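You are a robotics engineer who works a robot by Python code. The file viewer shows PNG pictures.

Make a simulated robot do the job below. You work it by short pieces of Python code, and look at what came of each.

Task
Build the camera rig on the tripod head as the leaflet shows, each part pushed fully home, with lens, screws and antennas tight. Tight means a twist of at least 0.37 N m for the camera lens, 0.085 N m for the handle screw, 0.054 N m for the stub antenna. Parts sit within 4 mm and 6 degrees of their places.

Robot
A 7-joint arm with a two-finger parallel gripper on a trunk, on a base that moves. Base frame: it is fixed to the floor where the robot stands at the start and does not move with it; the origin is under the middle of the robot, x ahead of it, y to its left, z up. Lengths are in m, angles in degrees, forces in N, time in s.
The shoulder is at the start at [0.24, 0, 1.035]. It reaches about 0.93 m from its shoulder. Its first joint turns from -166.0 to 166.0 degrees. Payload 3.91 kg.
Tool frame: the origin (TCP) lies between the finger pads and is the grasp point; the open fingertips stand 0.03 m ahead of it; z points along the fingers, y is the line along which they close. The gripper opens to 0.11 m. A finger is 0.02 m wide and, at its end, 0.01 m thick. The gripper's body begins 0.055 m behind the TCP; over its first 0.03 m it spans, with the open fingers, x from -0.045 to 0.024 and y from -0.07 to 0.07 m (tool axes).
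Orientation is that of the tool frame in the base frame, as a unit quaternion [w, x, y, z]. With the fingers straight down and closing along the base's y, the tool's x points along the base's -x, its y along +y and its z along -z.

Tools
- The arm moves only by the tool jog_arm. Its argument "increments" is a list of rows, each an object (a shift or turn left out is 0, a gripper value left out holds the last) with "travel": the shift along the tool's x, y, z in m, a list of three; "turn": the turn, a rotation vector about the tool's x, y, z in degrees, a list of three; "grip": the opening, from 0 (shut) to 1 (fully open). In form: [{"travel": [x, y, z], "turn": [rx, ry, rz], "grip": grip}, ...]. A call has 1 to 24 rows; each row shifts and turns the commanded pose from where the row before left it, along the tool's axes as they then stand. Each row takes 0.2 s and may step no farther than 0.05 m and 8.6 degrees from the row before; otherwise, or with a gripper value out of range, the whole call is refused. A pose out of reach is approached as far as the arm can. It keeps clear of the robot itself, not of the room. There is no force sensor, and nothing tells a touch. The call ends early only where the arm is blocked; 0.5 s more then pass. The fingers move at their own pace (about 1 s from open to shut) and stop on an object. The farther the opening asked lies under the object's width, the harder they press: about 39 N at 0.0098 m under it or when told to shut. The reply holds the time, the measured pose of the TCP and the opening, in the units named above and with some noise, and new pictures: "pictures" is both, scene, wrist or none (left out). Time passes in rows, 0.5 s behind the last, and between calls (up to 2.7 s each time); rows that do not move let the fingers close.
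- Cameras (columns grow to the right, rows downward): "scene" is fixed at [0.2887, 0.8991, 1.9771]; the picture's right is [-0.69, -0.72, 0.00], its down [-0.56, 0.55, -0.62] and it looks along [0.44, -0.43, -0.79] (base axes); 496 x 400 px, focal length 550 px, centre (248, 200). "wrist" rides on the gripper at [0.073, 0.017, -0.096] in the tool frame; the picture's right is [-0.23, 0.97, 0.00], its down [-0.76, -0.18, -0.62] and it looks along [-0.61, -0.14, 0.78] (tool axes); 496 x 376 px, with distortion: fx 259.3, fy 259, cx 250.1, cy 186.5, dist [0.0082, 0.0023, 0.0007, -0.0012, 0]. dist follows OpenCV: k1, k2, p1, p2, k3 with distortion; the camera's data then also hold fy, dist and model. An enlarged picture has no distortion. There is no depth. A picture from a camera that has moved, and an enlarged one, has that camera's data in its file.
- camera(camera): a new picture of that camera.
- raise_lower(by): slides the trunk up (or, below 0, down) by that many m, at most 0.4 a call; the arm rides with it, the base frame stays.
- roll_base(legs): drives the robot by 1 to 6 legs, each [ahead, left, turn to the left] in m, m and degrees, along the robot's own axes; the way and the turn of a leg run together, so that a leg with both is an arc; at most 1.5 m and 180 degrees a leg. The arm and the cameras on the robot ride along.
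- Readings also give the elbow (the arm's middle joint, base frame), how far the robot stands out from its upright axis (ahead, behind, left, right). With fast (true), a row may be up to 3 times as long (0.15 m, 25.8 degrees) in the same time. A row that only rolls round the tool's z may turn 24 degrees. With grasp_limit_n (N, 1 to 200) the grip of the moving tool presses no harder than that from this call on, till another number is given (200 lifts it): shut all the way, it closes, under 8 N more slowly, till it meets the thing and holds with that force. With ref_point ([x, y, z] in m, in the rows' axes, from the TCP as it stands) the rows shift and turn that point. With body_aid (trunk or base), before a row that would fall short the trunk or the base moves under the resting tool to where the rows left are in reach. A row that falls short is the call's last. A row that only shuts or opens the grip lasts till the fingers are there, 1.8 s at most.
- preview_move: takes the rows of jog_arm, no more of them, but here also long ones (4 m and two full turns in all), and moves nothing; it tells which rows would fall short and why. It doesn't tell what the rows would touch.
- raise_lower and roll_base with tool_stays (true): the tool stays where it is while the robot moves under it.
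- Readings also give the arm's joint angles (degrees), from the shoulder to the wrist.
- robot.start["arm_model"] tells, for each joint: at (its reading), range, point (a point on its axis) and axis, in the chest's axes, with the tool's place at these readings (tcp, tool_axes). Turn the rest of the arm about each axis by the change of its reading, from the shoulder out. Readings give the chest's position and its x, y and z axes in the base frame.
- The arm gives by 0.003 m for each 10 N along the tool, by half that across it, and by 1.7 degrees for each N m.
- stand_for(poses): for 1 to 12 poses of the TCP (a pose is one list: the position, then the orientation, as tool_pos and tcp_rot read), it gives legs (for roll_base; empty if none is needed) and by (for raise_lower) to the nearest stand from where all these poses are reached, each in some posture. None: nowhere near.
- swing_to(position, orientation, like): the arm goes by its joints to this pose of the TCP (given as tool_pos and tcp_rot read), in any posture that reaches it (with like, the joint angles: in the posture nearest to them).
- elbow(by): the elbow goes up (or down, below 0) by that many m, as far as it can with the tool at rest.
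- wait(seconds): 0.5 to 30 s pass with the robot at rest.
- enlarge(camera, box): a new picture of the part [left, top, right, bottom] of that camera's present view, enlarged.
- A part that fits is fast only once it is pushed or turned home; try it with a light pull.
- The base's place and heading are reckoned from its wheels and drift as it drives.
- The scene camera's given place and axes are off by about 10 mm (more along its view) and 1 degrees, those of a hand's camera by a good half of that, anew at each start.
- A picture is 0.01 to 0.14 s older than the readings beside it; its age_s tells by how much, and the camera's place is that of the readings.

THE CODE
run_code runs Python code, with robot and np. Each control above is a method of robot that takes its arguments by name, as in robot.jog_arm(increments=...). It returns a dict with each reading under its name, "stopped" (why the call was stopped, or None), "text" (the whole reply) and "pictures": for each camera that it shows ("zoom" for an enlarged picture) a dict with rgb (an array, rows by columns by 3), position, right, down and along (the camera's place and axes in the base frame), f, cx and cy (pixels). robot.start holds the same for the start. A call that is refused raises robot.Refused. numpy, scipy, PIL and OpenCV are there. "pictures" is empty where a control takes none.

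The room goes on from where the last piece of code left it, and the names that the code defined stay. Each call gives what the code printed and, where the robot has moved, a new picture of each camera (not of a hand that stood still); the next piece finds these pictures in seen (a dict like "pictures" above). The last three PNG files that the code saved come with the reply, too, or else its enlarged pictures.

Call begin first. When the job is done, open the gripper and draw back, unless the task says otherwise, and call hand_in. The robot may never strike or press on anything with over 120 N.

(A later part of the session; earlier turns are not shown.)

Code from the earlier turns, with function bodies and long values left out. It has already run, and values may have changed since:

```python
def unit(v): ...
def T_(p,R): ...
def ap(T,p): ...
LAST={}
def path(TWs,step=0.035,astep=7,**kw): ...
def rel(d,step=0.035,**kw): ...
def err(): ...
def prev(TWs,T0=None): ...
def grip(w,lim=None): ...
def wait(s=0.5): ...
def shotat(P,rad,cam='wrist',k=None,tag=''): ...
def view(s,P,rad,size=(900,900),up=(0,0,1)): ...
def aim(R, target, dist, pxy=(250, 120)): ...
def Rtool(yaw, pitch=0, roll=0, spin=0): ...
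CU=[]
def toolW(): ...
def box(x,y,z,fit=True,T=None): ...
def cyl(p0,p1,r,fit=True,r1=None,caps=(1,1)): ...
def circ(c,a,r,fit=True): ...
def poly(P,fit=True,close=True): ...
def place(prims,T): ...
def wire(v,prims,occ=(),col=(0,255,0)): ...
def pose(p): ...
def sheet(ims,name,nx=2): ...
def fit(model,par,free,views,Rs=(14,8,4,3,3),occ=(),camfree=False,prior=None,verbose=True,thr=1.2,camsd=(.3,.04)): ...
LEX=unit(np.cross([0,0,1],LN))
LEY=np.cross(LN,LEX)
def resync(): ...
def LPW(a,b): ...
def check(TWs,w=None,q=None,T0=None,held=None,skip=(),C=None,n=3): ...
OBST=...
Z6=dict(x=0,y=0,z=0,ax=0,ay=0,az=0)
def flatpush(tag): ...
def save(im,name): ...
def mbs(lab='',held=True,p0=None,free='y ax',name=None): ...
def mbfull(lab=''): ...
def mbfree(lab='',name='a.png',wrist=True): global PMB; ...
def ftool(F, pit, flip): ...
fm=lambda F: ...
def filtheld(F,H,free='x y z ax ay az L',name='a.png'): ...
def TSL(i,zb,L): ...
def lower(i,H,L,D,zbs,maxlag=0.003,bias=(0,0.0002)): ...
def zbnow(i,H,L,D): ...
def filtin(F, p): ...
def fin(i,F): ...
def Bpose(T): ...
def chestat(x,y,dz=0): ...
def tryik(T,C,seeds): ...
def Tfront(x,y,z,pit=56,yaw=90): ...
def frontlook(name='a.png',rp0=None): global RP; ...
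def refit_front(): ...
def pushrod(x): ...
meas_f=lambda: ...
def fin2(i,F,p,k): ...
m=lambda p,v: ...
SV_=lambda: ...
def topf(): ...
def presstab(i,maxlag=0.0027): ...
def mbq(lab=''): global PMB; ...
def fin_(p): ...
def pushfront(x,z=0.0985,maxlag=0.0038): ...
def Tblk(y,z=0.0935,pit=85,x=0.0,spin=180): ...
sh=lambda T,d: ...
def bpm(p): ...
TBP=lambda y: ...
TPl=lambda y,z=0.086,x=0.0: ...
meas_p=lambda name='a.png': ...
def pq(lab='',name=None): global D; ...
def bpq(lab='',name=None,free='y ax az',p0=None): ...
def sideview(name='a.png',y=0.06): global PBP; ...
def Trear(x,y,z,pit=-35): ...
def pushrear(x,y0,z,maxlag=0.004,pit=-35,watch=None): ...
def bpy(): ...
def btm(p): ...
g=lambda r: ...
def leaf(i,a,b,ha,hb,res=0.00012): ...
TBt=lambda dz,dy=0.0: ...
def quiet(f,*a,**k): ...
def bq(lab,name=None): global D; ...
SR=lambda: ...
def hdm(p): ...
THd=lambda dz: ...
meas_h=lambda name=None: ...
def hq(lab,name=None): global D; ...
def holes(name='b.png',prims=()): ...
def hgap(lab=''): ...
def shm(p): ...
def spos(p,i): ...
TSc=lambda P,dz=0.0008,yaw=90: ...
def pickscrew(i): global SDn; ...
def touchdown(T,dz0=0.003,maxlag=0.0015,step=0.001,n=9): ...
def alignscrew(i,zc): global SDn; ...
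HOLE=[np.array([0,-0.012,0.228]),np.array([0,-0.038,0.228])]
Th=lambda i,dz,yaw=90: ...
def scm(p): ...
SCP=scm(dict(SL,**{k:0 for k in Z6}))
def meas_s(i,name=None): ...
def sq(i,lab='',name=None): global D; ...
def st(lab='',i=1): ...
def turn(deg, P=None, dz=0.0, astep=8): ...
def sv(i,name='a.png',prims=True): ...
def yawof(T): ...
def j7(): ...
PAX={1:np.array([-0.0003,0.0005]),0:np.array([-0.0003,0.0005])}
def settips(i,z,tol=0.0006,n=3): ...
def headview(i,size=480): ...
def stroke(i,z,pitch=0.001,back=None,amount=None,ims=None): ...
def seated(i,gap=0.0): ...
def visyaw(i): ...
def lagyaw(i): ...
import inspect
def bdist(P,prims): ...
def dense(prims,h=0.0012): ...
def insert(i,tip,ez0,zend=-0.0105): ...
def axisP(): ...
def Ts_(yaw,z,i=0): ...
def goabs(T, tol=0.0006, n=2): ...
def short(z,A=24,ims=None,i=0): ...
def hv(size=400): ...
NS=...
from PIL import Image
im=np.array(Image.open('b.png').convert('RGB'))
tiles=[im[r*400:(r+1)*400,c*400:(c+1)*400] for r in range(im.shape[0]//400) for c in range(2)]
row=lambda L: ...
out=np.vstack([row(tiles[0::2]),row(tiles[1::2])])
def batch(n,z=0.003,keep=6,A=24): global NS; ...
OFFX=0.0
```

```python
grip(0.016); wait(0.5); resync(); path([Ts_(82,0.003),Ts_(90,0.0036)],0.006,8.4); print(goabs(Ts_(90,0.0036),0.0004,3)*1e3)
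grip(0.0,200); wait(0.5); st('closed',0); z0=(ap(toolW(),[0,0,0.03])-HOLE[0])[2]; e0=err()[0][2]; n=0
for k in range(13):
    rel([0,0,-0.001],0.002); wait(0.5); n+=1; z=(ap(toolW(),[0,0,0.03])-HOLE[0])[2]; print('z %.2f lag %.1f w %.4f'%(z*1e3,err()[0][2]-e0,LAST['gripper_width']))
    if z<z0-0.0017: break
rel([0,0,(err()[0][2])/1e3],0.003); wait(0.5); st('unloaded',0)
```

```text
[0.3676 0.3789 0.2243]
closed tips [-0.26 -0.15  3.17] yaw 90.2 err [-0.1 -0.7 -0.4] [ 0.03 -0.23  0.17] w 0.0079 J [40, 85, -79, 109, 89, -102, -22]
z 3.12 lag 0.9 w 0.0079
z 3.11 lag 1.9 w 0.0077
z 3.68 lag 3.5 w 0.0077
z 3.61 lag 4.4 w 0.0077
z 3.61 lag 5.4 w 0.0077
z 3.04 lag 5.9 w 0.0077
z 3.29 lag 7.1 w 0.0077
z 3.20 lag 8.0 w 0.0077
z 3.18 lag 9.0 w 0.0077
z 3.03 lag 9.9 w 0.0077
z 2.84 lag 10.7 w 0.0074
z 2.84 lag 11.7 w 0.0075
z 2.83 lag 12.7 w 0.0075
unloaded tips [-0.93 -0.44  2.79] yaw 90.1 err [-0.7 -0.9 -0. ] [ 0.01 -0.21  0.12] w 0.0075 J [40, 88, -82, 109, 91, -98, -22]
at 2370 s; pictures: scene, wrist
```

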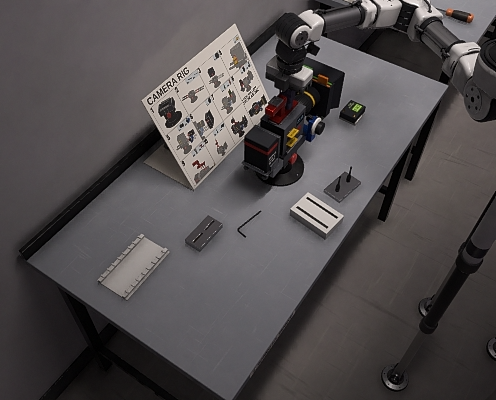

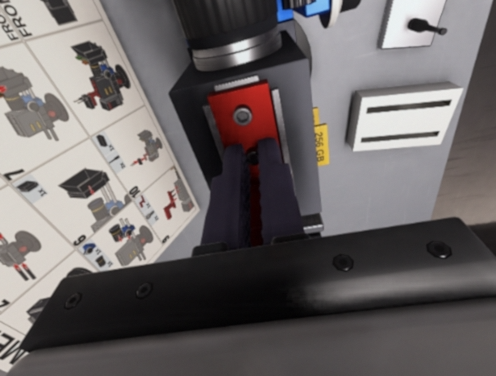

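```python
SI=0
def Ts_(yaw,z,i=None):
    i=SI if i is None else i
    R=Rtool(yaw,0); return T_(HOLE[i]+np.r_[PAX[i],z]-R@np.array([-OFFX,0,0.03]),R)
grip(0.016); wait(0.5); resync(); ims=[]
short(0.002,17,ims)
grip(0.016); wait(0.5); resync(); path([Ts_(82,0.003),Ts_(90,0.003),Ts_(90,0.014)],0.005,8.4); wait(0.5)
SI=1
path([Ts_(90,0.014)],0.008); wait(0.5); print(goabs(Ts_(90,0.003))*1e3)
for k in range(2): short(0.0022,30,ims,i=1)
grip(0.016); wait(0.5); resync(); path([Ts_(70,0.003),Ts_(80,0.003),Ts_(90,0.003),Ts_(90,0.02)],0.005,8.4); wait(0.5)
out=np.vstack([row([np.array(t)[...,:3] for t in ims[0::2]]),row([np.array(t)[...,:3] for t in ims[1::2]])])
Image.fromarray(out).resize((int(out.shape[1]*1.5),int(out.shape[0]*1.5)),Image.BICUBIC).save('b.png')
```

```text
e [ 0.1  0.2 -0.5] closed [-0.2  0.5  2.6] 0.0085 -> turned [ 0.3 -0.1  2.5] err [ 0.6 -0.5  0.6] [-0.15 -0.01 -0.  ] w 0.008 J [40, 87, -79, 109, 90, -101, -5]
[-0.7758 -0.2954  0.0482]
e [ 0.5 -0.4  0.2] closed [-0.4  1.3  2.1] 0.0079 -> turned [-0.5  1.3  1.7] err [-0.7  0.2  0.1] [-0.13  0.22 -0.03] w 0.0083 J [43, 84, -78, 110, 88, -103, 6]
e [ 0.1  1.1 -0.3] closed [ 0.4 -0.1  2.5] 0.0077 -> turned [-0.1 -0.1  2.9] err [ 1.3 -0.7  0.8] [-0.08  0.02 -0.44] w 0.0085 J [42, 80, -75, 110, 86, -107, 6]
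at 2409 s; pictures: scene, wrist, b.png
```

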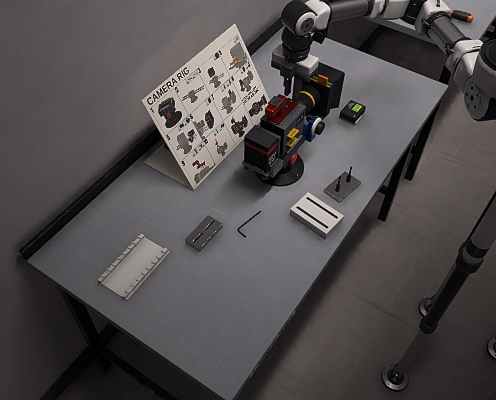

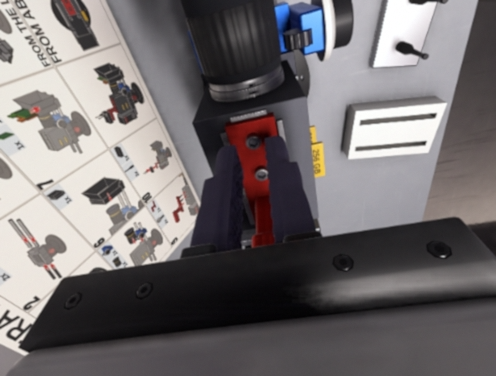

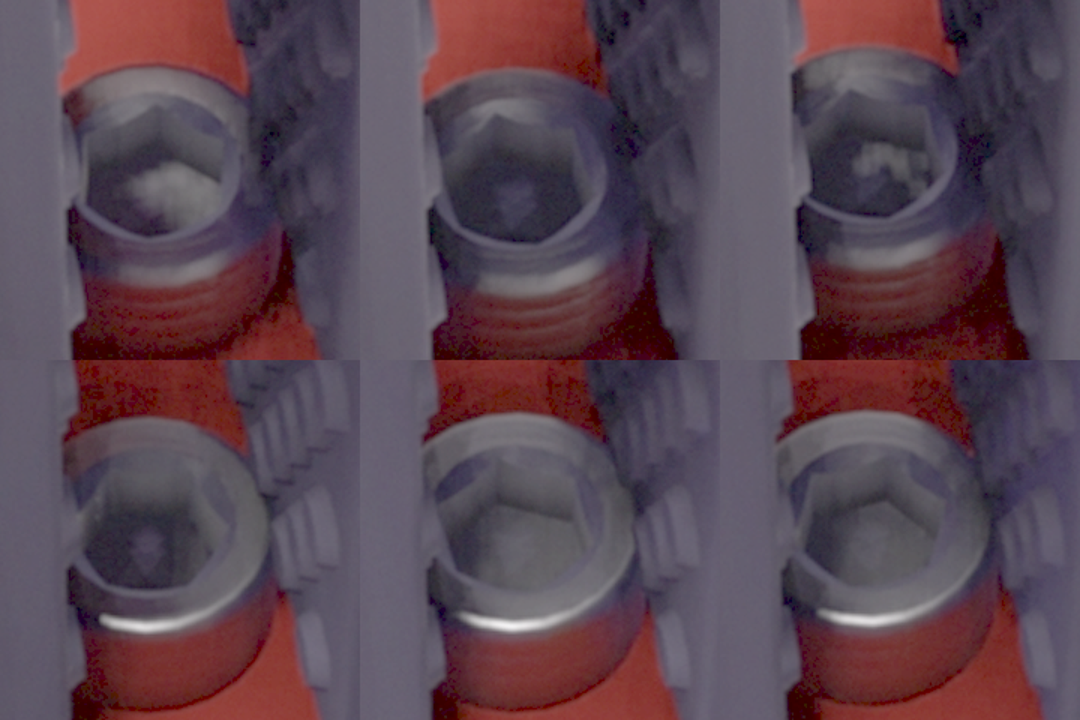

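```python
print(goabs(Ts_(90,0.003))*1e3)
def batch(n,z=0.003,keep=6,A=24):
    ims=[]
    for k in range(n):
        if k%3==0: grip(0.016); wait(0.5); resync()
        short(z,A,ims if k>=n-keep else None,i=SI)
    out=np.vstack([row([np.array(t)[...,:3] for t in ims[0::2]]),row([np.array(t)[...,:3] for t in ims[1::2]])])
    Image.fromarray(out).resize((int(out.shape[1]*1.3),int(out.shape[0]*1.3)),Image.BICUBIC).save('b.png')
batch(6,0.0022,6,18)
```

```text
[0.6261 1.3033 1.0792]
e [ 0.7  0.6 -0.7] closed [-0.8 -0.   2.9] 0.0082 -> turned [-0.1  0.4  3.2] err [ 0.6 -0.6  6.6] [ 0.02 -0.2   0.14] w 0.0085 J [44, 92, -82, 110, 95, -96, -6]
e [-1.2 -0.2 -0.6] closed [-1.  -0.3  2.4] 0.0085 -> turned [-0.5  0.   2.7] err [-0.7 -0.9  5.9] [0.04 0.17 0.08] w 0.0082 J [44, 92, -81, 109, 95, -98, -6]
e [0.4 0.3 0.1] closed [-0.7  0.2  2.2] 0.0086 -> turned [-0.1  1.9  1.6] err [-0.3  1.2  4.9] [-0.11 -0.07 -0.07] w 0.0087 J [44, 95, -82, 109, 97, -96, -6]
e [0.4 1.1 0.6] closed [-0.6 -0.5  1.6] 0.0088 -> turned [-0.3  1.5  2.4] err [-0.4  0.8  0.6] [ 0.16 -0.09  0.06] w 0.0088 J [45, 99, -85, 109, 100, -91, -7]
e [-0.6 -0.1 -0.1] closed [-0.1  0.7  2.3] 0.0083 -> turned [-0.2  1.1  3.2] err [0.1 0.6 1.1] [-0.03 -0.    0.18] w 0.0083 J [45, 99, -85, 109, 100, -91, -7]
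e [ 0.3  0.3 -0. ] closed [-0.3  0.3  2.2] 0.0088 -> turned [-0.3  0.7  2.1] err [0.3 0.4 0.4] [-0.04 -0.36 -0.21] w 0.0087 J [45, 100, -85, 110, 100, -91, -7]
at 2464 s; pictures: scene, wrist, b.png
```

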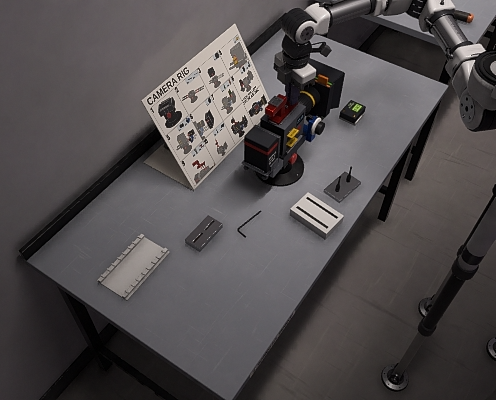

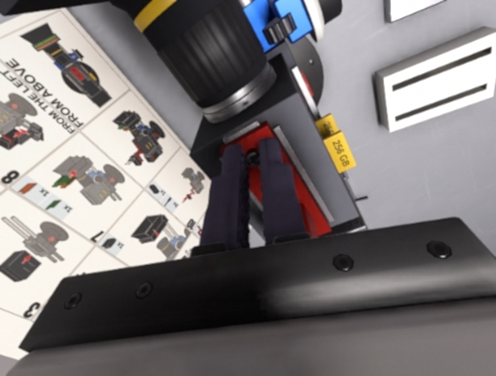

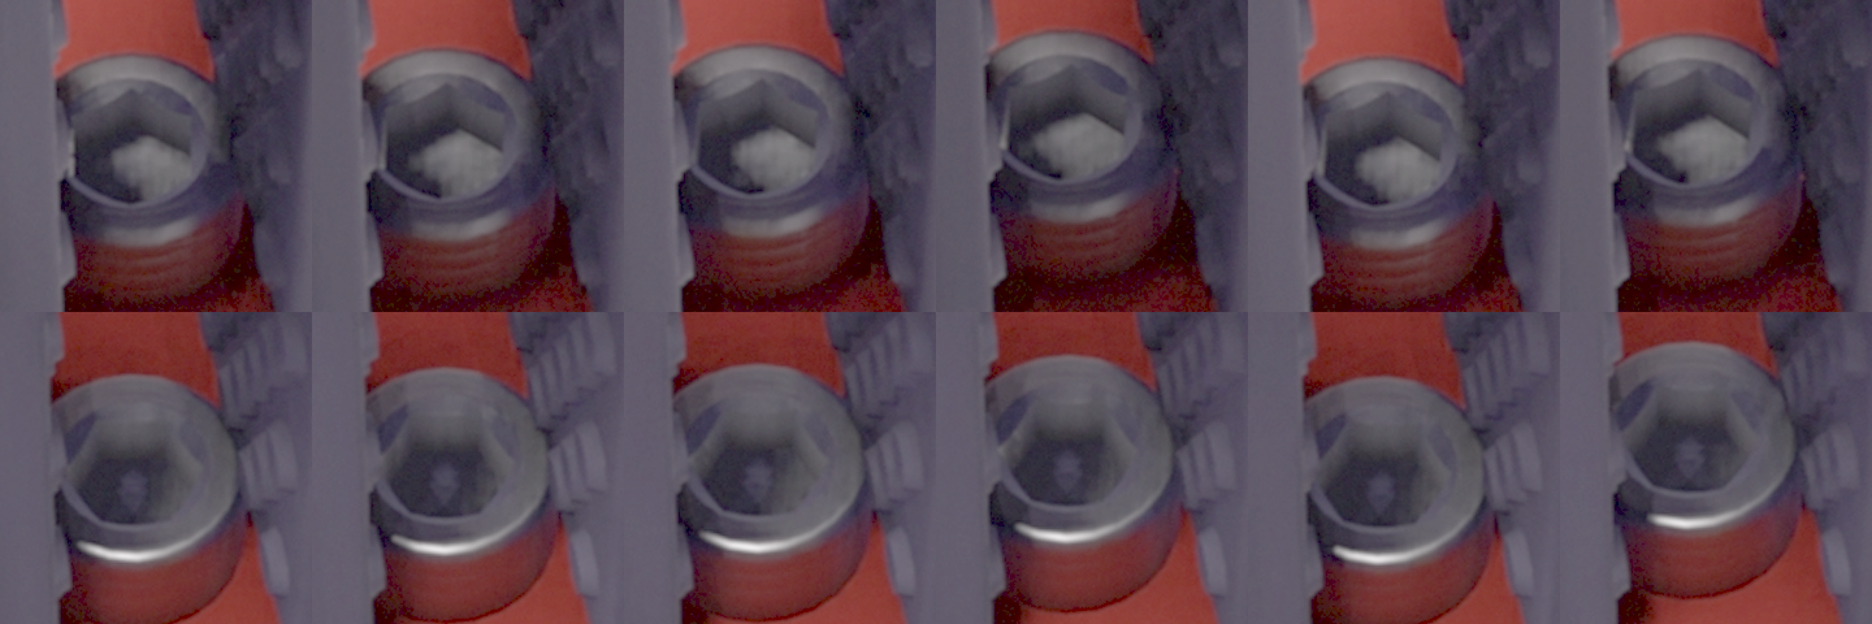

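```python
grip(0.018); wait(0.5); resync(); path([Ts_(80,0.004),Ts_(90,0.006),Ts_(90,0.03),Ts_(90,0.10)],0.01,8.4); wait(0.5); resync()
OBST['screw0']=place(SCP,T_(HOLE[0],np.eye(3)))
print(OBST['receiver'],OBST['ants'])
import os; print(sorted(os.listdir('.'))[:80])
```

```text
[{'k': 'box', 'lo': array([-0.11 , -0.345,  0.   ]), 'hi': array([-0.035, -0.255,  0.045]), 'fit': True, 'T': array([[1., 0., 0., 0.],
       [0., 1., 0., 0.],
       [0., 0., 1., 0.],
       [0., 0., 0., 1.]])}] [{'k': 'cyl', 'T': array([[ 1.    ,  0.    ,  0.    , -0.189 ],
       [ 0.    ,  1.    ,  0.    , -0.0102],
       [ 0.    ,  0.    ,  1.    ,  0.    ],
       [ 0.    ,  0.    ,  0.    ,  1.    ]]), 'L': np.float64(0.072), 'r': 0.007, 'r1': 0.007, 'fit': True, 'caps': (1, 1)}, {'k': 'cyl', 'T': array([[ 1.   ,  0.   ,  0.   , -0.198],
       [ 0.   ,  1.   ,  0.   , -0.059],
       [ 0.   ,  0.   ,  1.   ,  0.   ],
       [ 0.   ,  0.   ,  0.   ,  1.   ]]), 'L': np.float64(0.072), 'r': 0.007, 'r1': 0.007, 'fit': True, 'caps': (1, 1)}, {'k': 'box', 'lo': array([-0.235, -0.095,  0.   ]), 'hi': array([-0.15 ,  0.025,  0.011]), 'fit': True, 'T': array([[1., 0., 0., 0.],
       [0., 1., 0., 0.],
       [0., 0., 1., 0.],
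       [0., 0., 0., 1.]])}]
['.link', '.mark', '.new', '.shown', 'a.png', 'a2.png', 'b.png', 'c.png', 'lib0.py', 'lib1.py', 'lib2.py', 'lib3.py', 'lib4.py', 'lib5.py', 'lib6.py', 'lib7.py', 'lib8.py', 'loc.png', 'now.json', 'pics', 'printed.txt']
at 2471 s; pictures: scene, wrist
```

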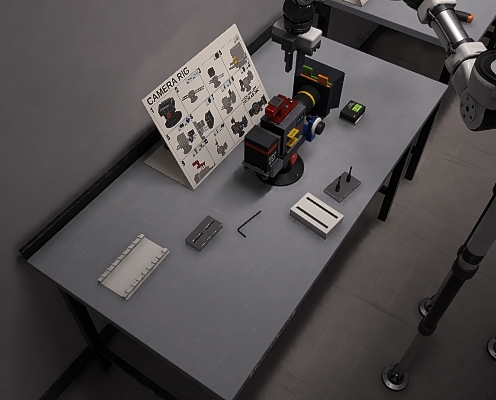

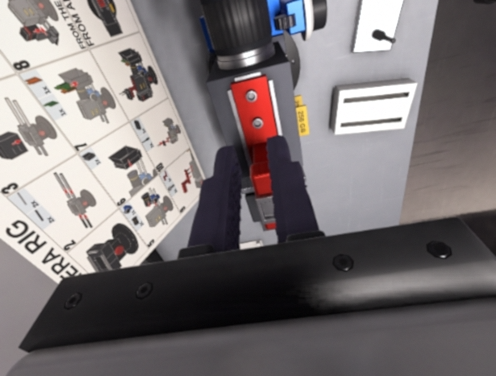

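```python
print(len(CU), type(CU)); print(list(CU.keys()) if isinstance(CU,dict) else '')
print(LPW(0,0), LEX, LEY)
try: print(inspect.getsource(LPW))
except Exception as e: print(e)
ims=[leaf(i,0,0,0.25,0.2,0.0008) for i in (list(CU.keys()) if isinstance(CU,dict) else range(len(CU)))]
print(type(ims[0]))
def toimg(r):
    return r.draw(0.6) if hasattr(r,'draw') else r
sheet([toimg(r) for r in ims][:6],'a.png')
```

```text
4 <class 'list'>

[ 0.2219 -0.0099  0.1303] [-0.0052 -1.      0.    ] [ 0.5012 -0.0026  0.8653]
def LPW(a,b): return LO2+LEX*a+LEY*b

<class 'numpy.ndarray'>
at 2471 s; pictures: a.png
```

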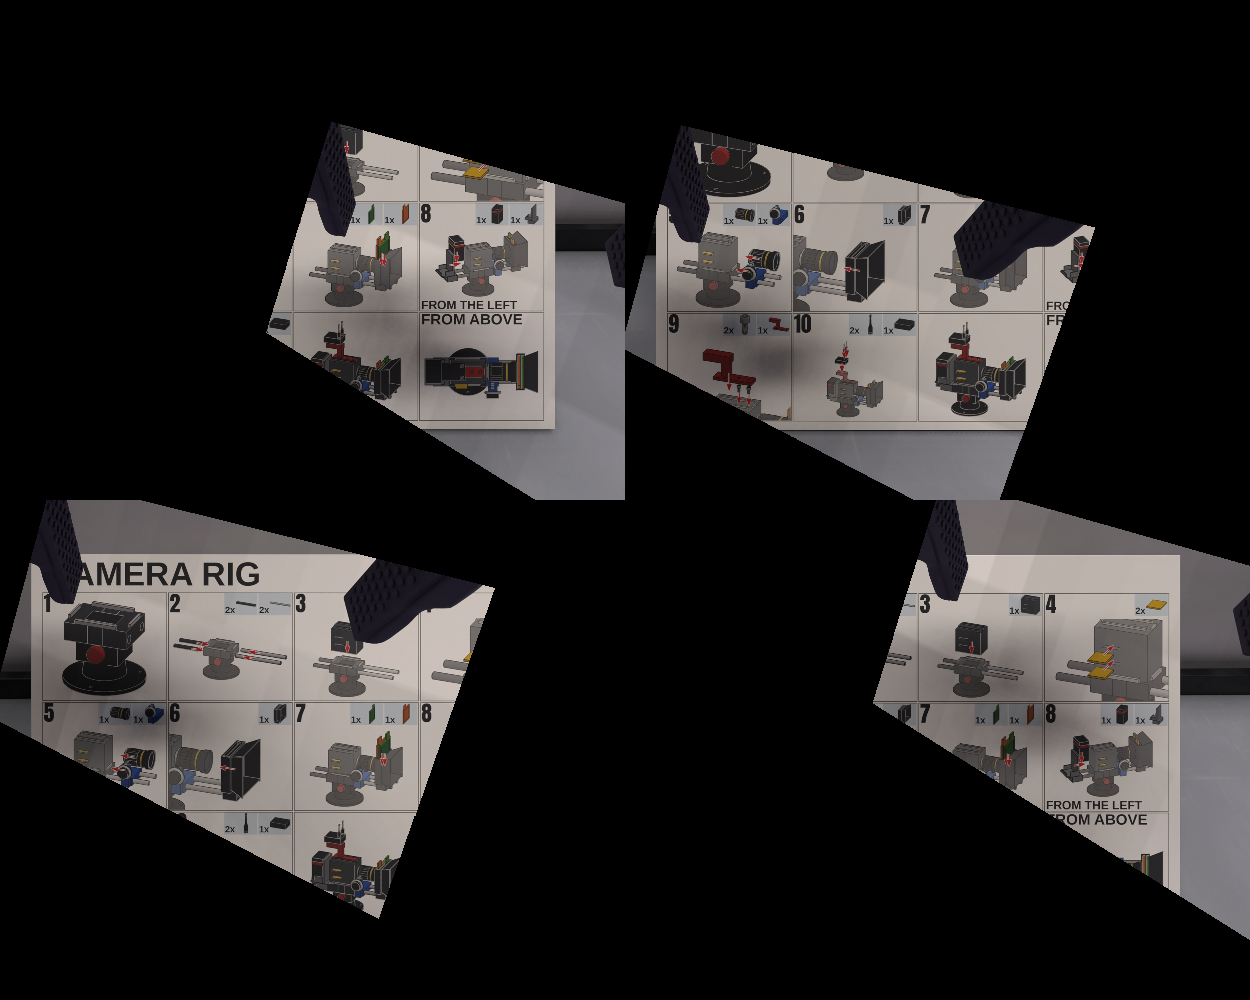

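```python
g_=lambda im,gam=0.6: (255*(im/255.)**gam).astype(np.uint8)
a1=leaf(1,-0.07,-0.10,0.035,0.04,0.00008); a2=leaf(1,0.03,-0.095,0.045,0.04,0.00008)
save(np.hstack([g_(a1),g_(a2)]),'a.png')
save(g_(leaf(0,0.135,-0.098,0.052,0.028,0.00006),0.45),'b.png')
```

```text
at 2471 s; pictures: a.png, b.png
```

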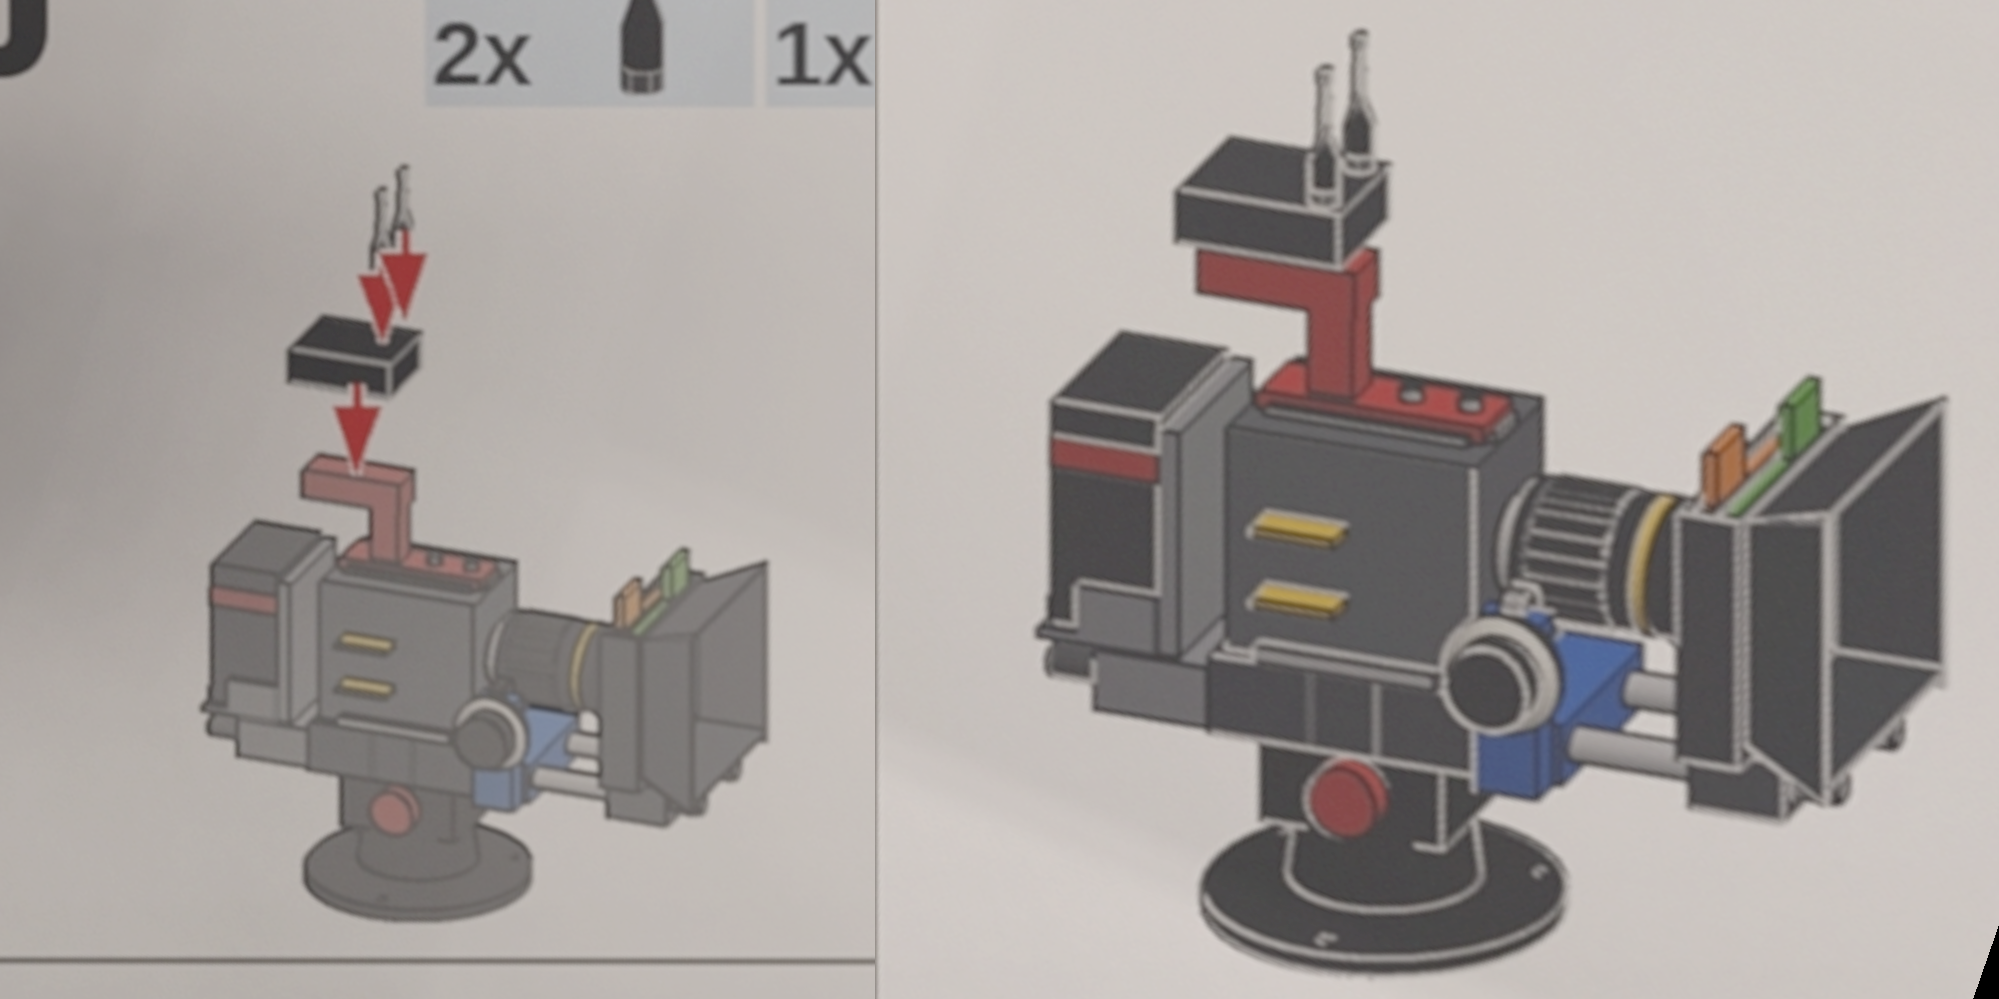

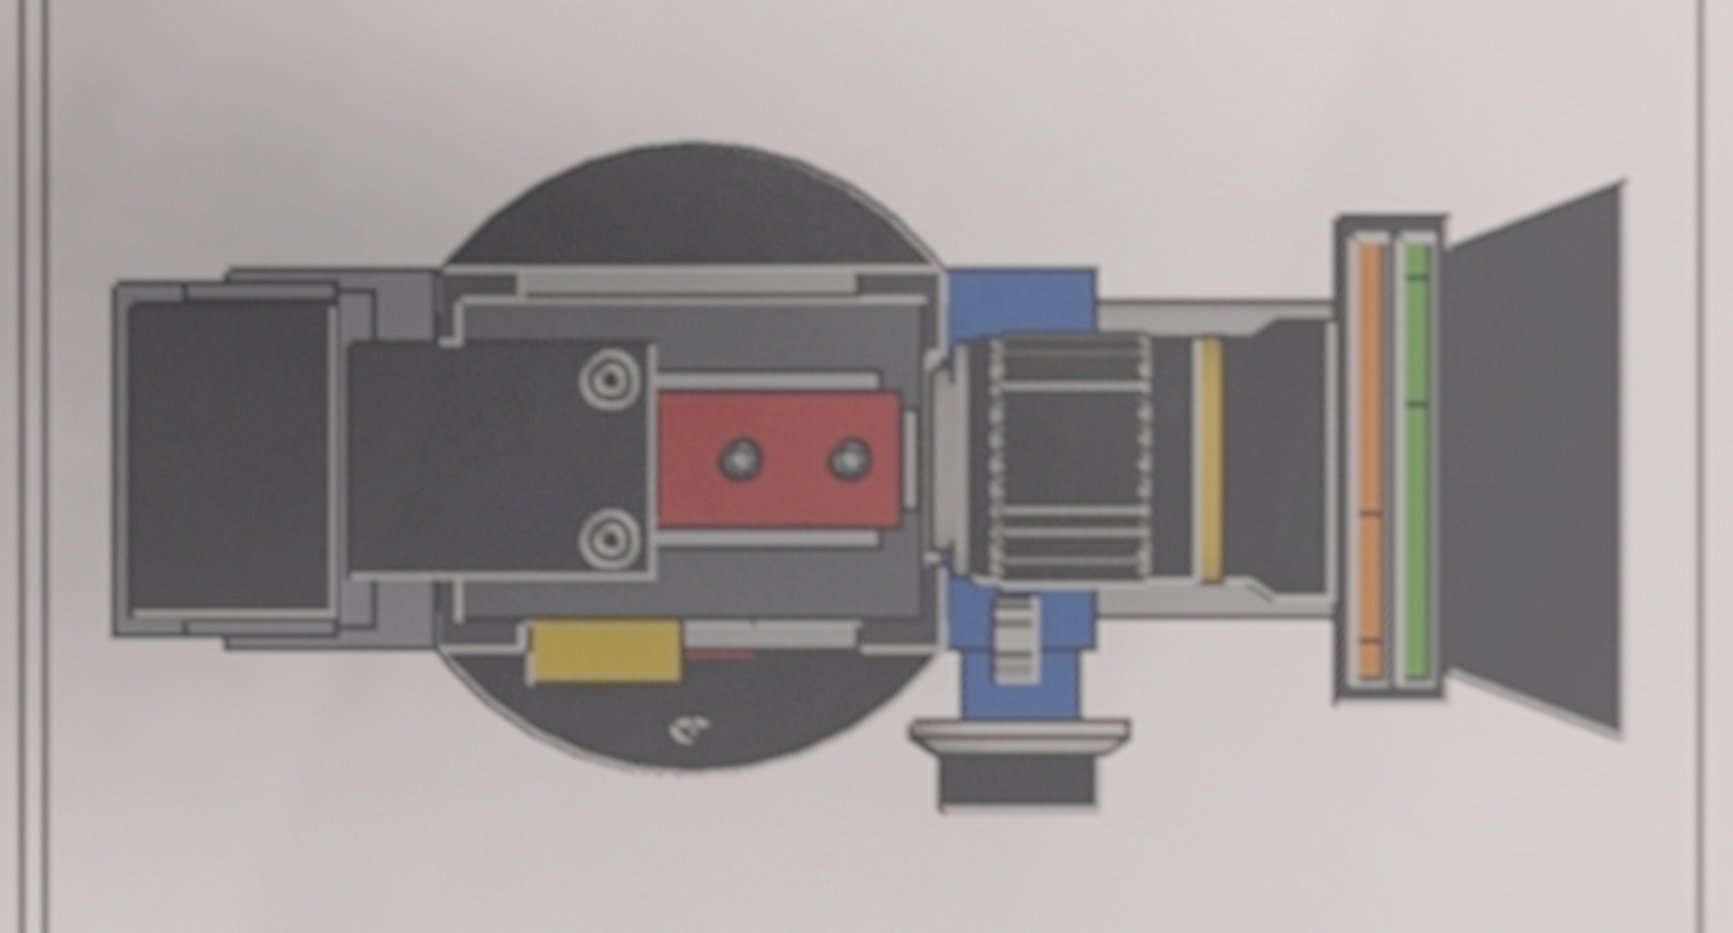

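```python
PR0=np.array([-0.072,-0.30,0.025])
grip(0.085)
def lookpose(P,yaw,pit,d): return aim(Rtool(yaw,pit),np.array(P,float),d,(250,115))
cands=[lookpose(PR0,90,0,0.24),lookpose(PR0,45,15,0.24),lookpose(PR0,0,25,0.24)]
for T in cands: print(T[:3,3].round(3))
W=[T_([-0.02,-0.15,0.36],Rtool(90,0)),T_([cands[0][0,3],cands[0][1,3],0.34],Rtool(90,0))]+cands
print(prev(W)); print(check(W,0.085))
```

```text
[-0.077 -0.312  0.145]
[-0.106 -0.327  0.138]
[-0.134 -0.295  0.129]
every row is in reach
  -> [-0.02 -0.15  0.36] [59, 100, -71, 109, 107, -104, -37] margin 11 | fingers-handle 74; fingers-matte 84; arm-handle 173
  -> [-0.077 -0.312  0.34 ] [82, 94, -69, 113, 102, -108, -56] margin 7 | fingers-matte 79; arm-matte 199; arm-handle 227
  -> [-0.077 -0.312  0.145] [86, 80, -90, 118, 81, -95, -58] margin 9 | body-matte 43; arm-matte 57; fingers-receiver 70
  -> [-0.106 -0.327  0.138] [100, 70, -88, 123, 80, -89, -23] margin 21 | body-matte 48; fingers-receiver 63; arm-matte 63
  -> [-0.134 -0.295  0.129] [111, 60, -95, 141, 55, -88, 25] margin 6 | fingers-matte 51; fingers-receiver 56; body-matte 70
0.04275684182394356
at 2472 s; pictures: scene, wrist
```

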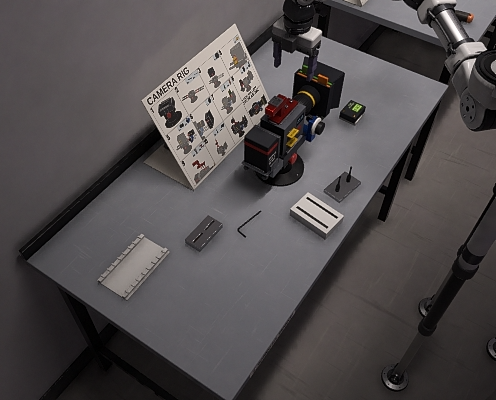

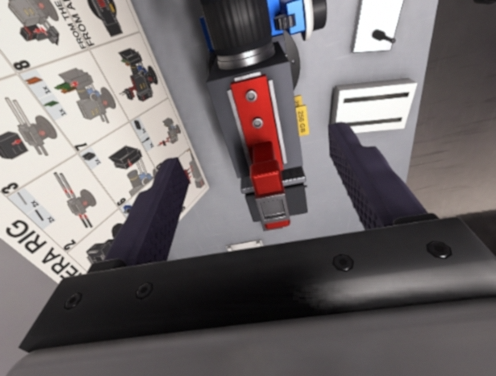

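```python
cands=[lookpose(PR0,90,0,0.24),lookpose(PR0,45,15,0.24),lookpose(PR0,90,30,0.22),lookpose(PR0,135,15,0.24)]
W=[T_([-0.02,-0.15,0.36],Rtool(90,0)),T_([cands[0][0,3],cands[0][1,3],0.34],Rtool(90,0))]
ok=prev(W+cands); print(ok); c=check(W+cands,0.085); print(c)
if ok.startswith('every') and c>0.025:
    path(W); RV=[]
    for T in cands:
        path([T]); wait(0.5); wait(0.5); s=shotat(PR0,0.075,k=5); RV.append(view(s,PR0,0.062,(950,850)))
    sheet([v.draw(0.5) for v in RV],'a.png')
```

```text
every row is in reach
  -> [-0.02 -0.15  0.36] [59, 100, -71, 109, 107, -104, -37] margin 11 | fingers-handle 74; fingers-matte 84; arm-handle 173
  -> [-0.077 -0.312  0.34 ] [82, 94, -69, 113, 102, -108, -56] margin 7 | fingers-matte 79; arm-matte 199; arm-handle 227
  -> [-0.077 -0.312  0.145] [86, 80, -90, 118, 81, -95, -58] margin 9 | body-matte 43; arm-matte 57; fingers-receiver 70
  -> [-0.106 -0.327  0.138] [100, 70, -88, 123, 80, -89, -23] margin 21 | body-matte 48; fingers-receiver 63; arm-matte 63
  -> [-0.075 -0.355  0.111] [91, 67, -85, 99, 98, -94, -82] margin 21 | fingers-receiver 35; fingers-table 80; body-matte 84
  -> [-0.045 -0.334  0.138] [78, 77, -87, 99, 91, -101, -113] margin 14 | fingers-receiver 38; fingers-matte 62; body-matte 68
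0.0353373605791613
at 2485 s; pictures: scene, wrist, a.png
```

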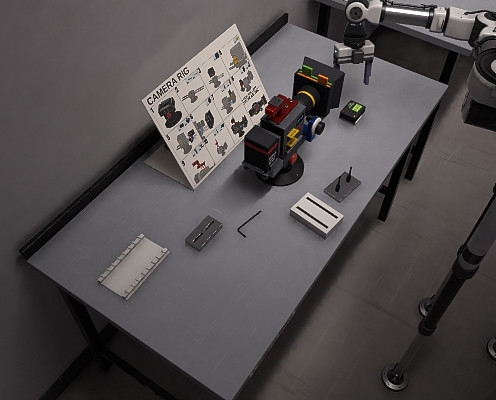

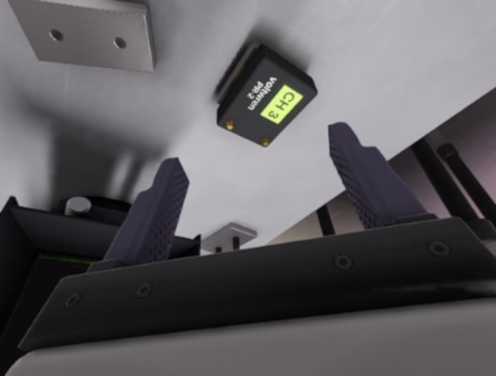

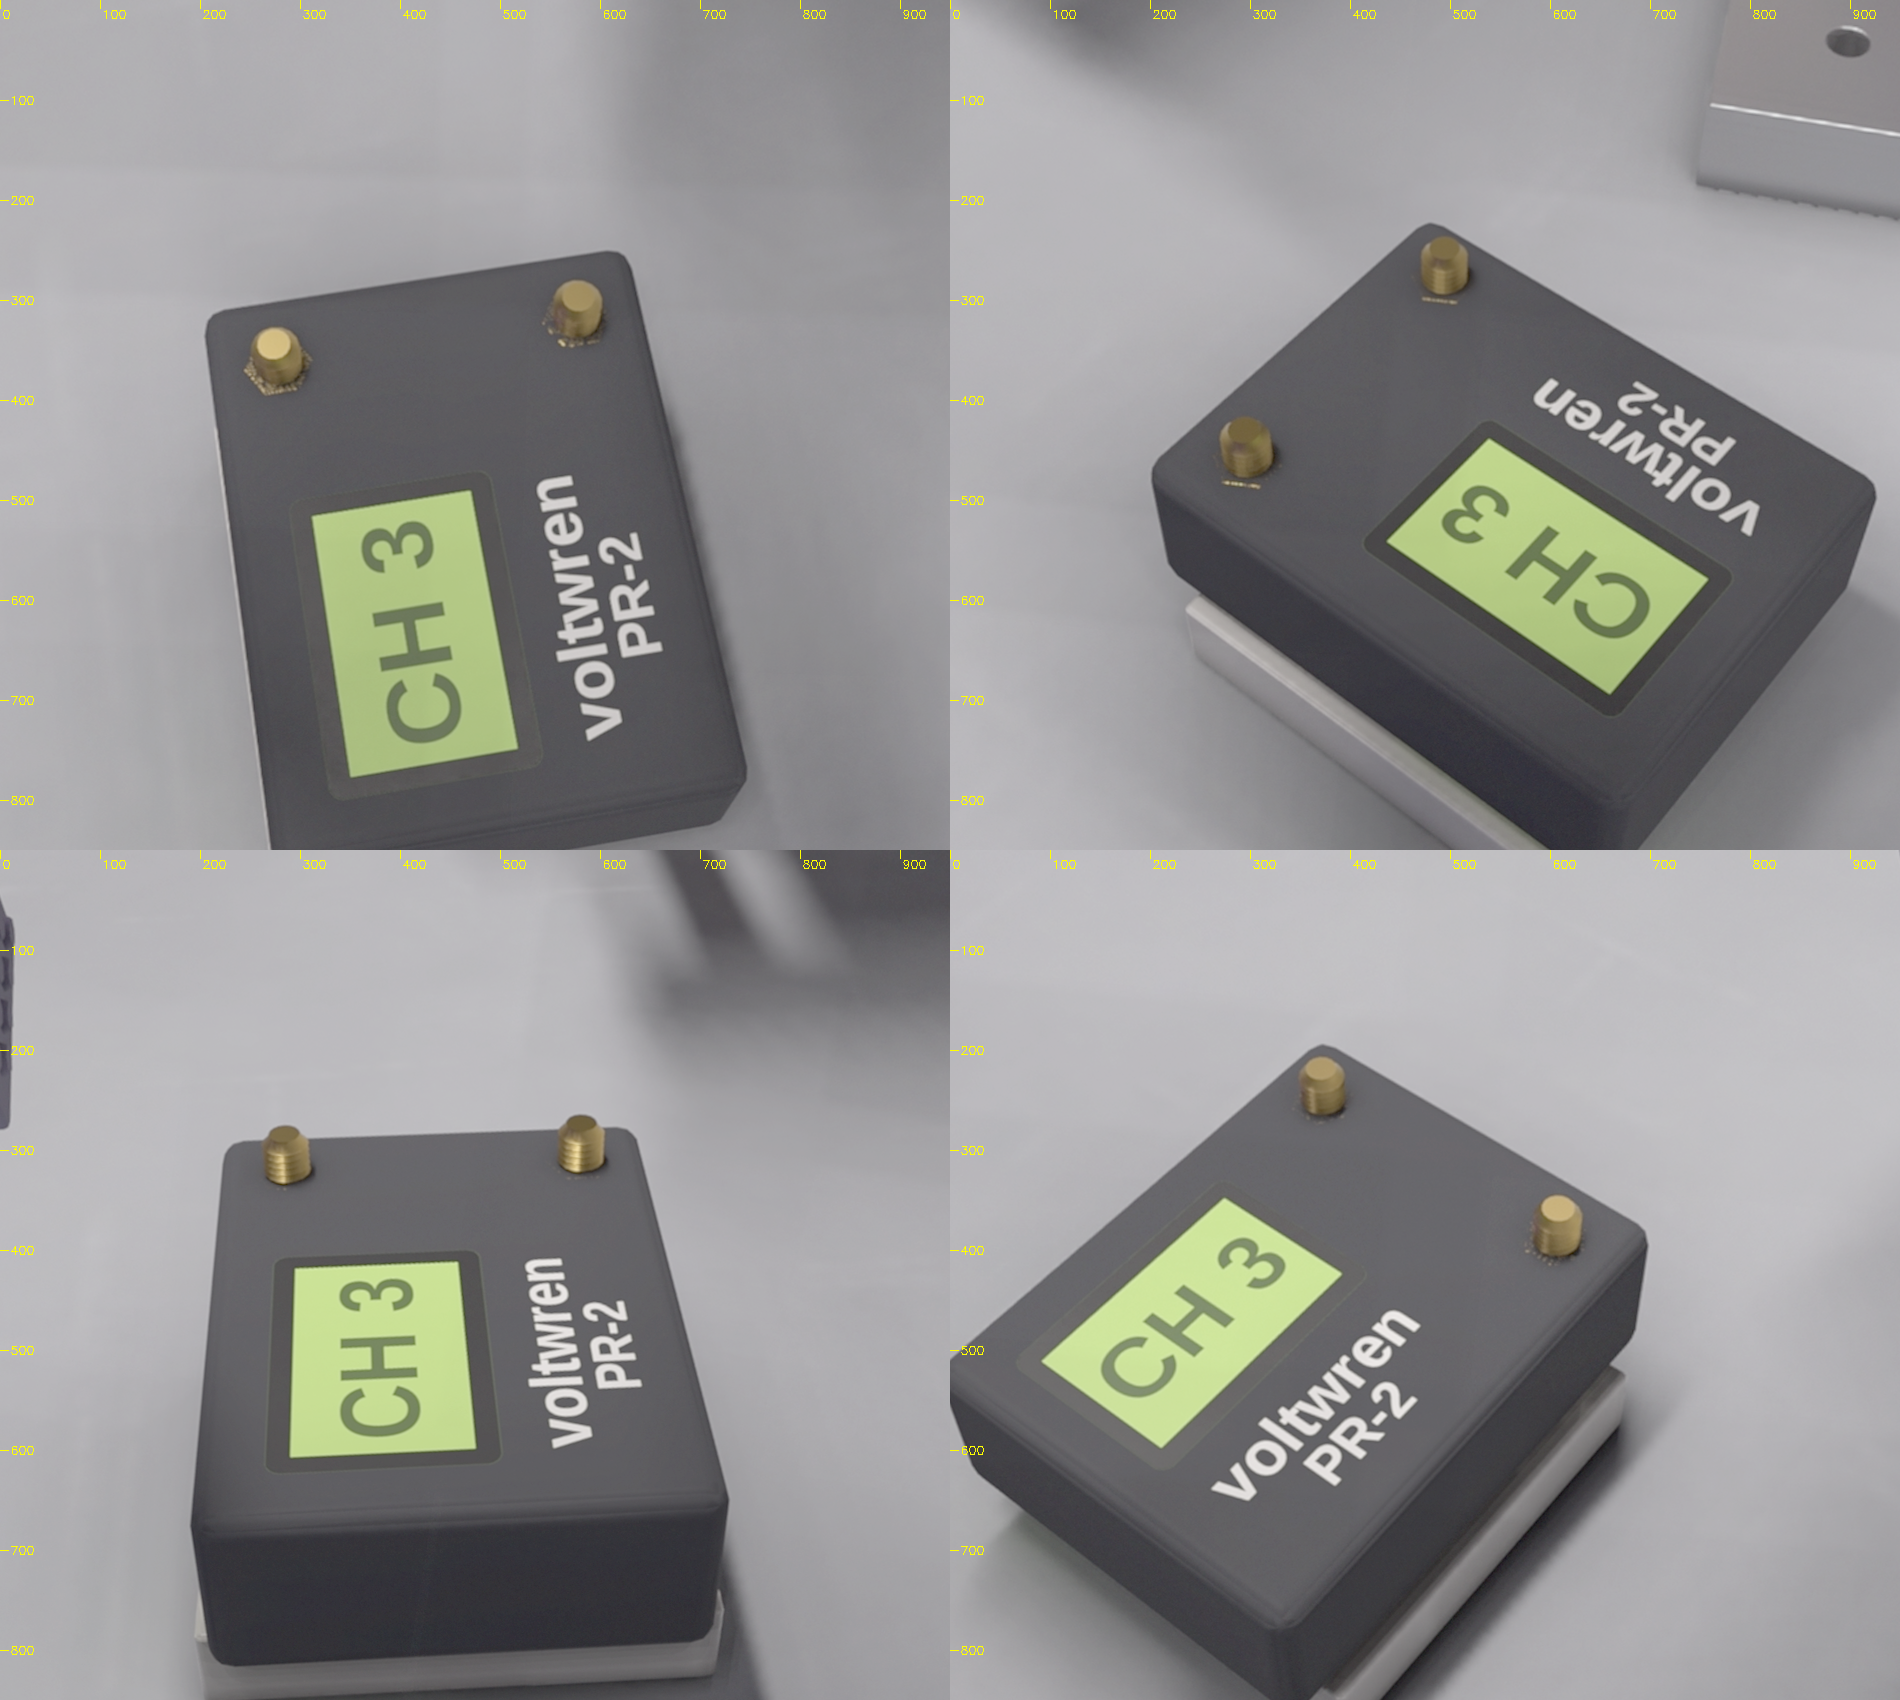

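```python
def tri(VS,uvs):
    A=np.zeros((3,3)); b=np.zeros(3); rays=[]
    for v,uv in zip(VS,uvs):
        if uv is None: continue
        p0=np.array(v.onz(uv[0],uv[1],0.0),float).ravel(); p1=np.array(v.onz(uv[0],uv[1],0.05),float).ravel(); d=unit(p1-p0); M=np.eye(3)-np.outer(d,d); A+=M; b+=M@p0; rays.append((M,p0))
    X=np.linalg.solve(A,b); return X,[round(np.linalg.norm(M@(X-p))*1e3,2) for M,p in rays]
pts={'TL':[(312,516),(437,541),(295,419),(275,348)],'TR':[(471,491),(539,438),(458,412),(392,424)],'BR':[(518,748),(758,579),(476,599),(211,598)],'BL':[(351,777),(660,694),(290,607),(92,512)],
 'pl':[(274,345),(295,430),(285,285),(371,219)],'pr':[(577,296),(494,248),(581,274),(608,358)]}
X={}
for k,u in pts.items():
    X[k],r=tri(RV,u); print(k,(X[k]*1e3).round(2),r)
```

```text
TL [ -94.82 -312.09   36.36] [np.float64(0.26), np.float64(0.34), np.float64(0.55), np.float64(0.3)]
TR [ -75.31 -312.75   36.39] [np.float64(0.34), np.float64(0.4), np.float64(0.59), np.float64(0.31)]
BR [ -76.34 -344.86   36.26] [np.float64(0.31), np.float64(0.38), np.float64(0.51), np.float64(0.27)]
BL [ -95.79 -344.28   36.3 ] [np.float64(0.32), np.float64(0.34), np.float64(0.57), np.float64(0.36)]
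pl [ -95.5  -291.29   41.99] [np.float64(0.23), np.float64(0.37), np.float64(0.52), np.float64(0.23)]
pr [ -57.57 -292.22   41.86] [np.float64(0.18), np.float64(0.37), np.float64(0.5), np.float64(0.22)]
(model, par, free, views, Rs=(14, 8, 4, 3, 3), occ=(), camfree=False, prior=None, verbose=True, thr=1.2, camsd=(0.3, 0.04))
at 2485 s; pictures: none, as the robot has not moved
```

```python
def rcm(p,body=True):
    dx,dy,dw,dl=p['dx'],p['dy'],p['dw']/2,p['dl']/2; zz=p['dz']
    pr=[box((-p['w']/2,p['w']/2),(-p['l']/2,p['l']/2),(-p['h'],0),fit=body),
        poly(np.array([[dx-dw,dy-dl,zz],[dx+dw,dy-dl,zz],[dx+dw,dy+dl,zz],[dx-dw,dy+dl,zz]]))]
    for sg in (-1,1):
        pr+=[cyl(np.array([sg*p['px'],p['py'],0.0002]),np.array([sg*p['px'],p['py'],p['ph']-0.001]),p['pr'],caps=(0,0)),circ(np.array([sg*p['px'],p['py'],p['ph']]),np.array([0,0,1.]),p['pt'])]
    return place(pr,pose({k:p[k] for k in Z6}))
RD=dict(x=-0.0772,y=-0.31775,z=0.036,ax=0,ay=0,az=178.4,w=0.056,l=0.072,h=0.022,dx=0.008,dy=0.011,dw=0.0195,dl=0.0322,dz=0.0003,px=0.019,py=-0.026,ph=0.006,pr=0.003,pt=0.002)
RD=fit(lambda p: rcm(p,False),RD,'x y z az dx dy dw dl px ph pr pt',RV,Rs=(10,6,4,3),camfree=True,camsd=(0.6,0.05))
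sheet([v.draw(0.5,wire(v,rcm(RD))) for v in RV],'a.png')
```

```text
fit n [207, 202, 206, 207] med px 0.19 x=-77.22(0.31) y=-317.78(0.54) z=36.08(0.69) az=178.24(0.07) dx=7.94(0.06) dy=11.02(0.14) dw=19.51(0.08) dl=32.24(0.13) px=19.03(0.07) ph=5.98(0.08) pr=2.96(0.02) pt=1.98(0.02)
at 2485 s; pictures: a.png
```

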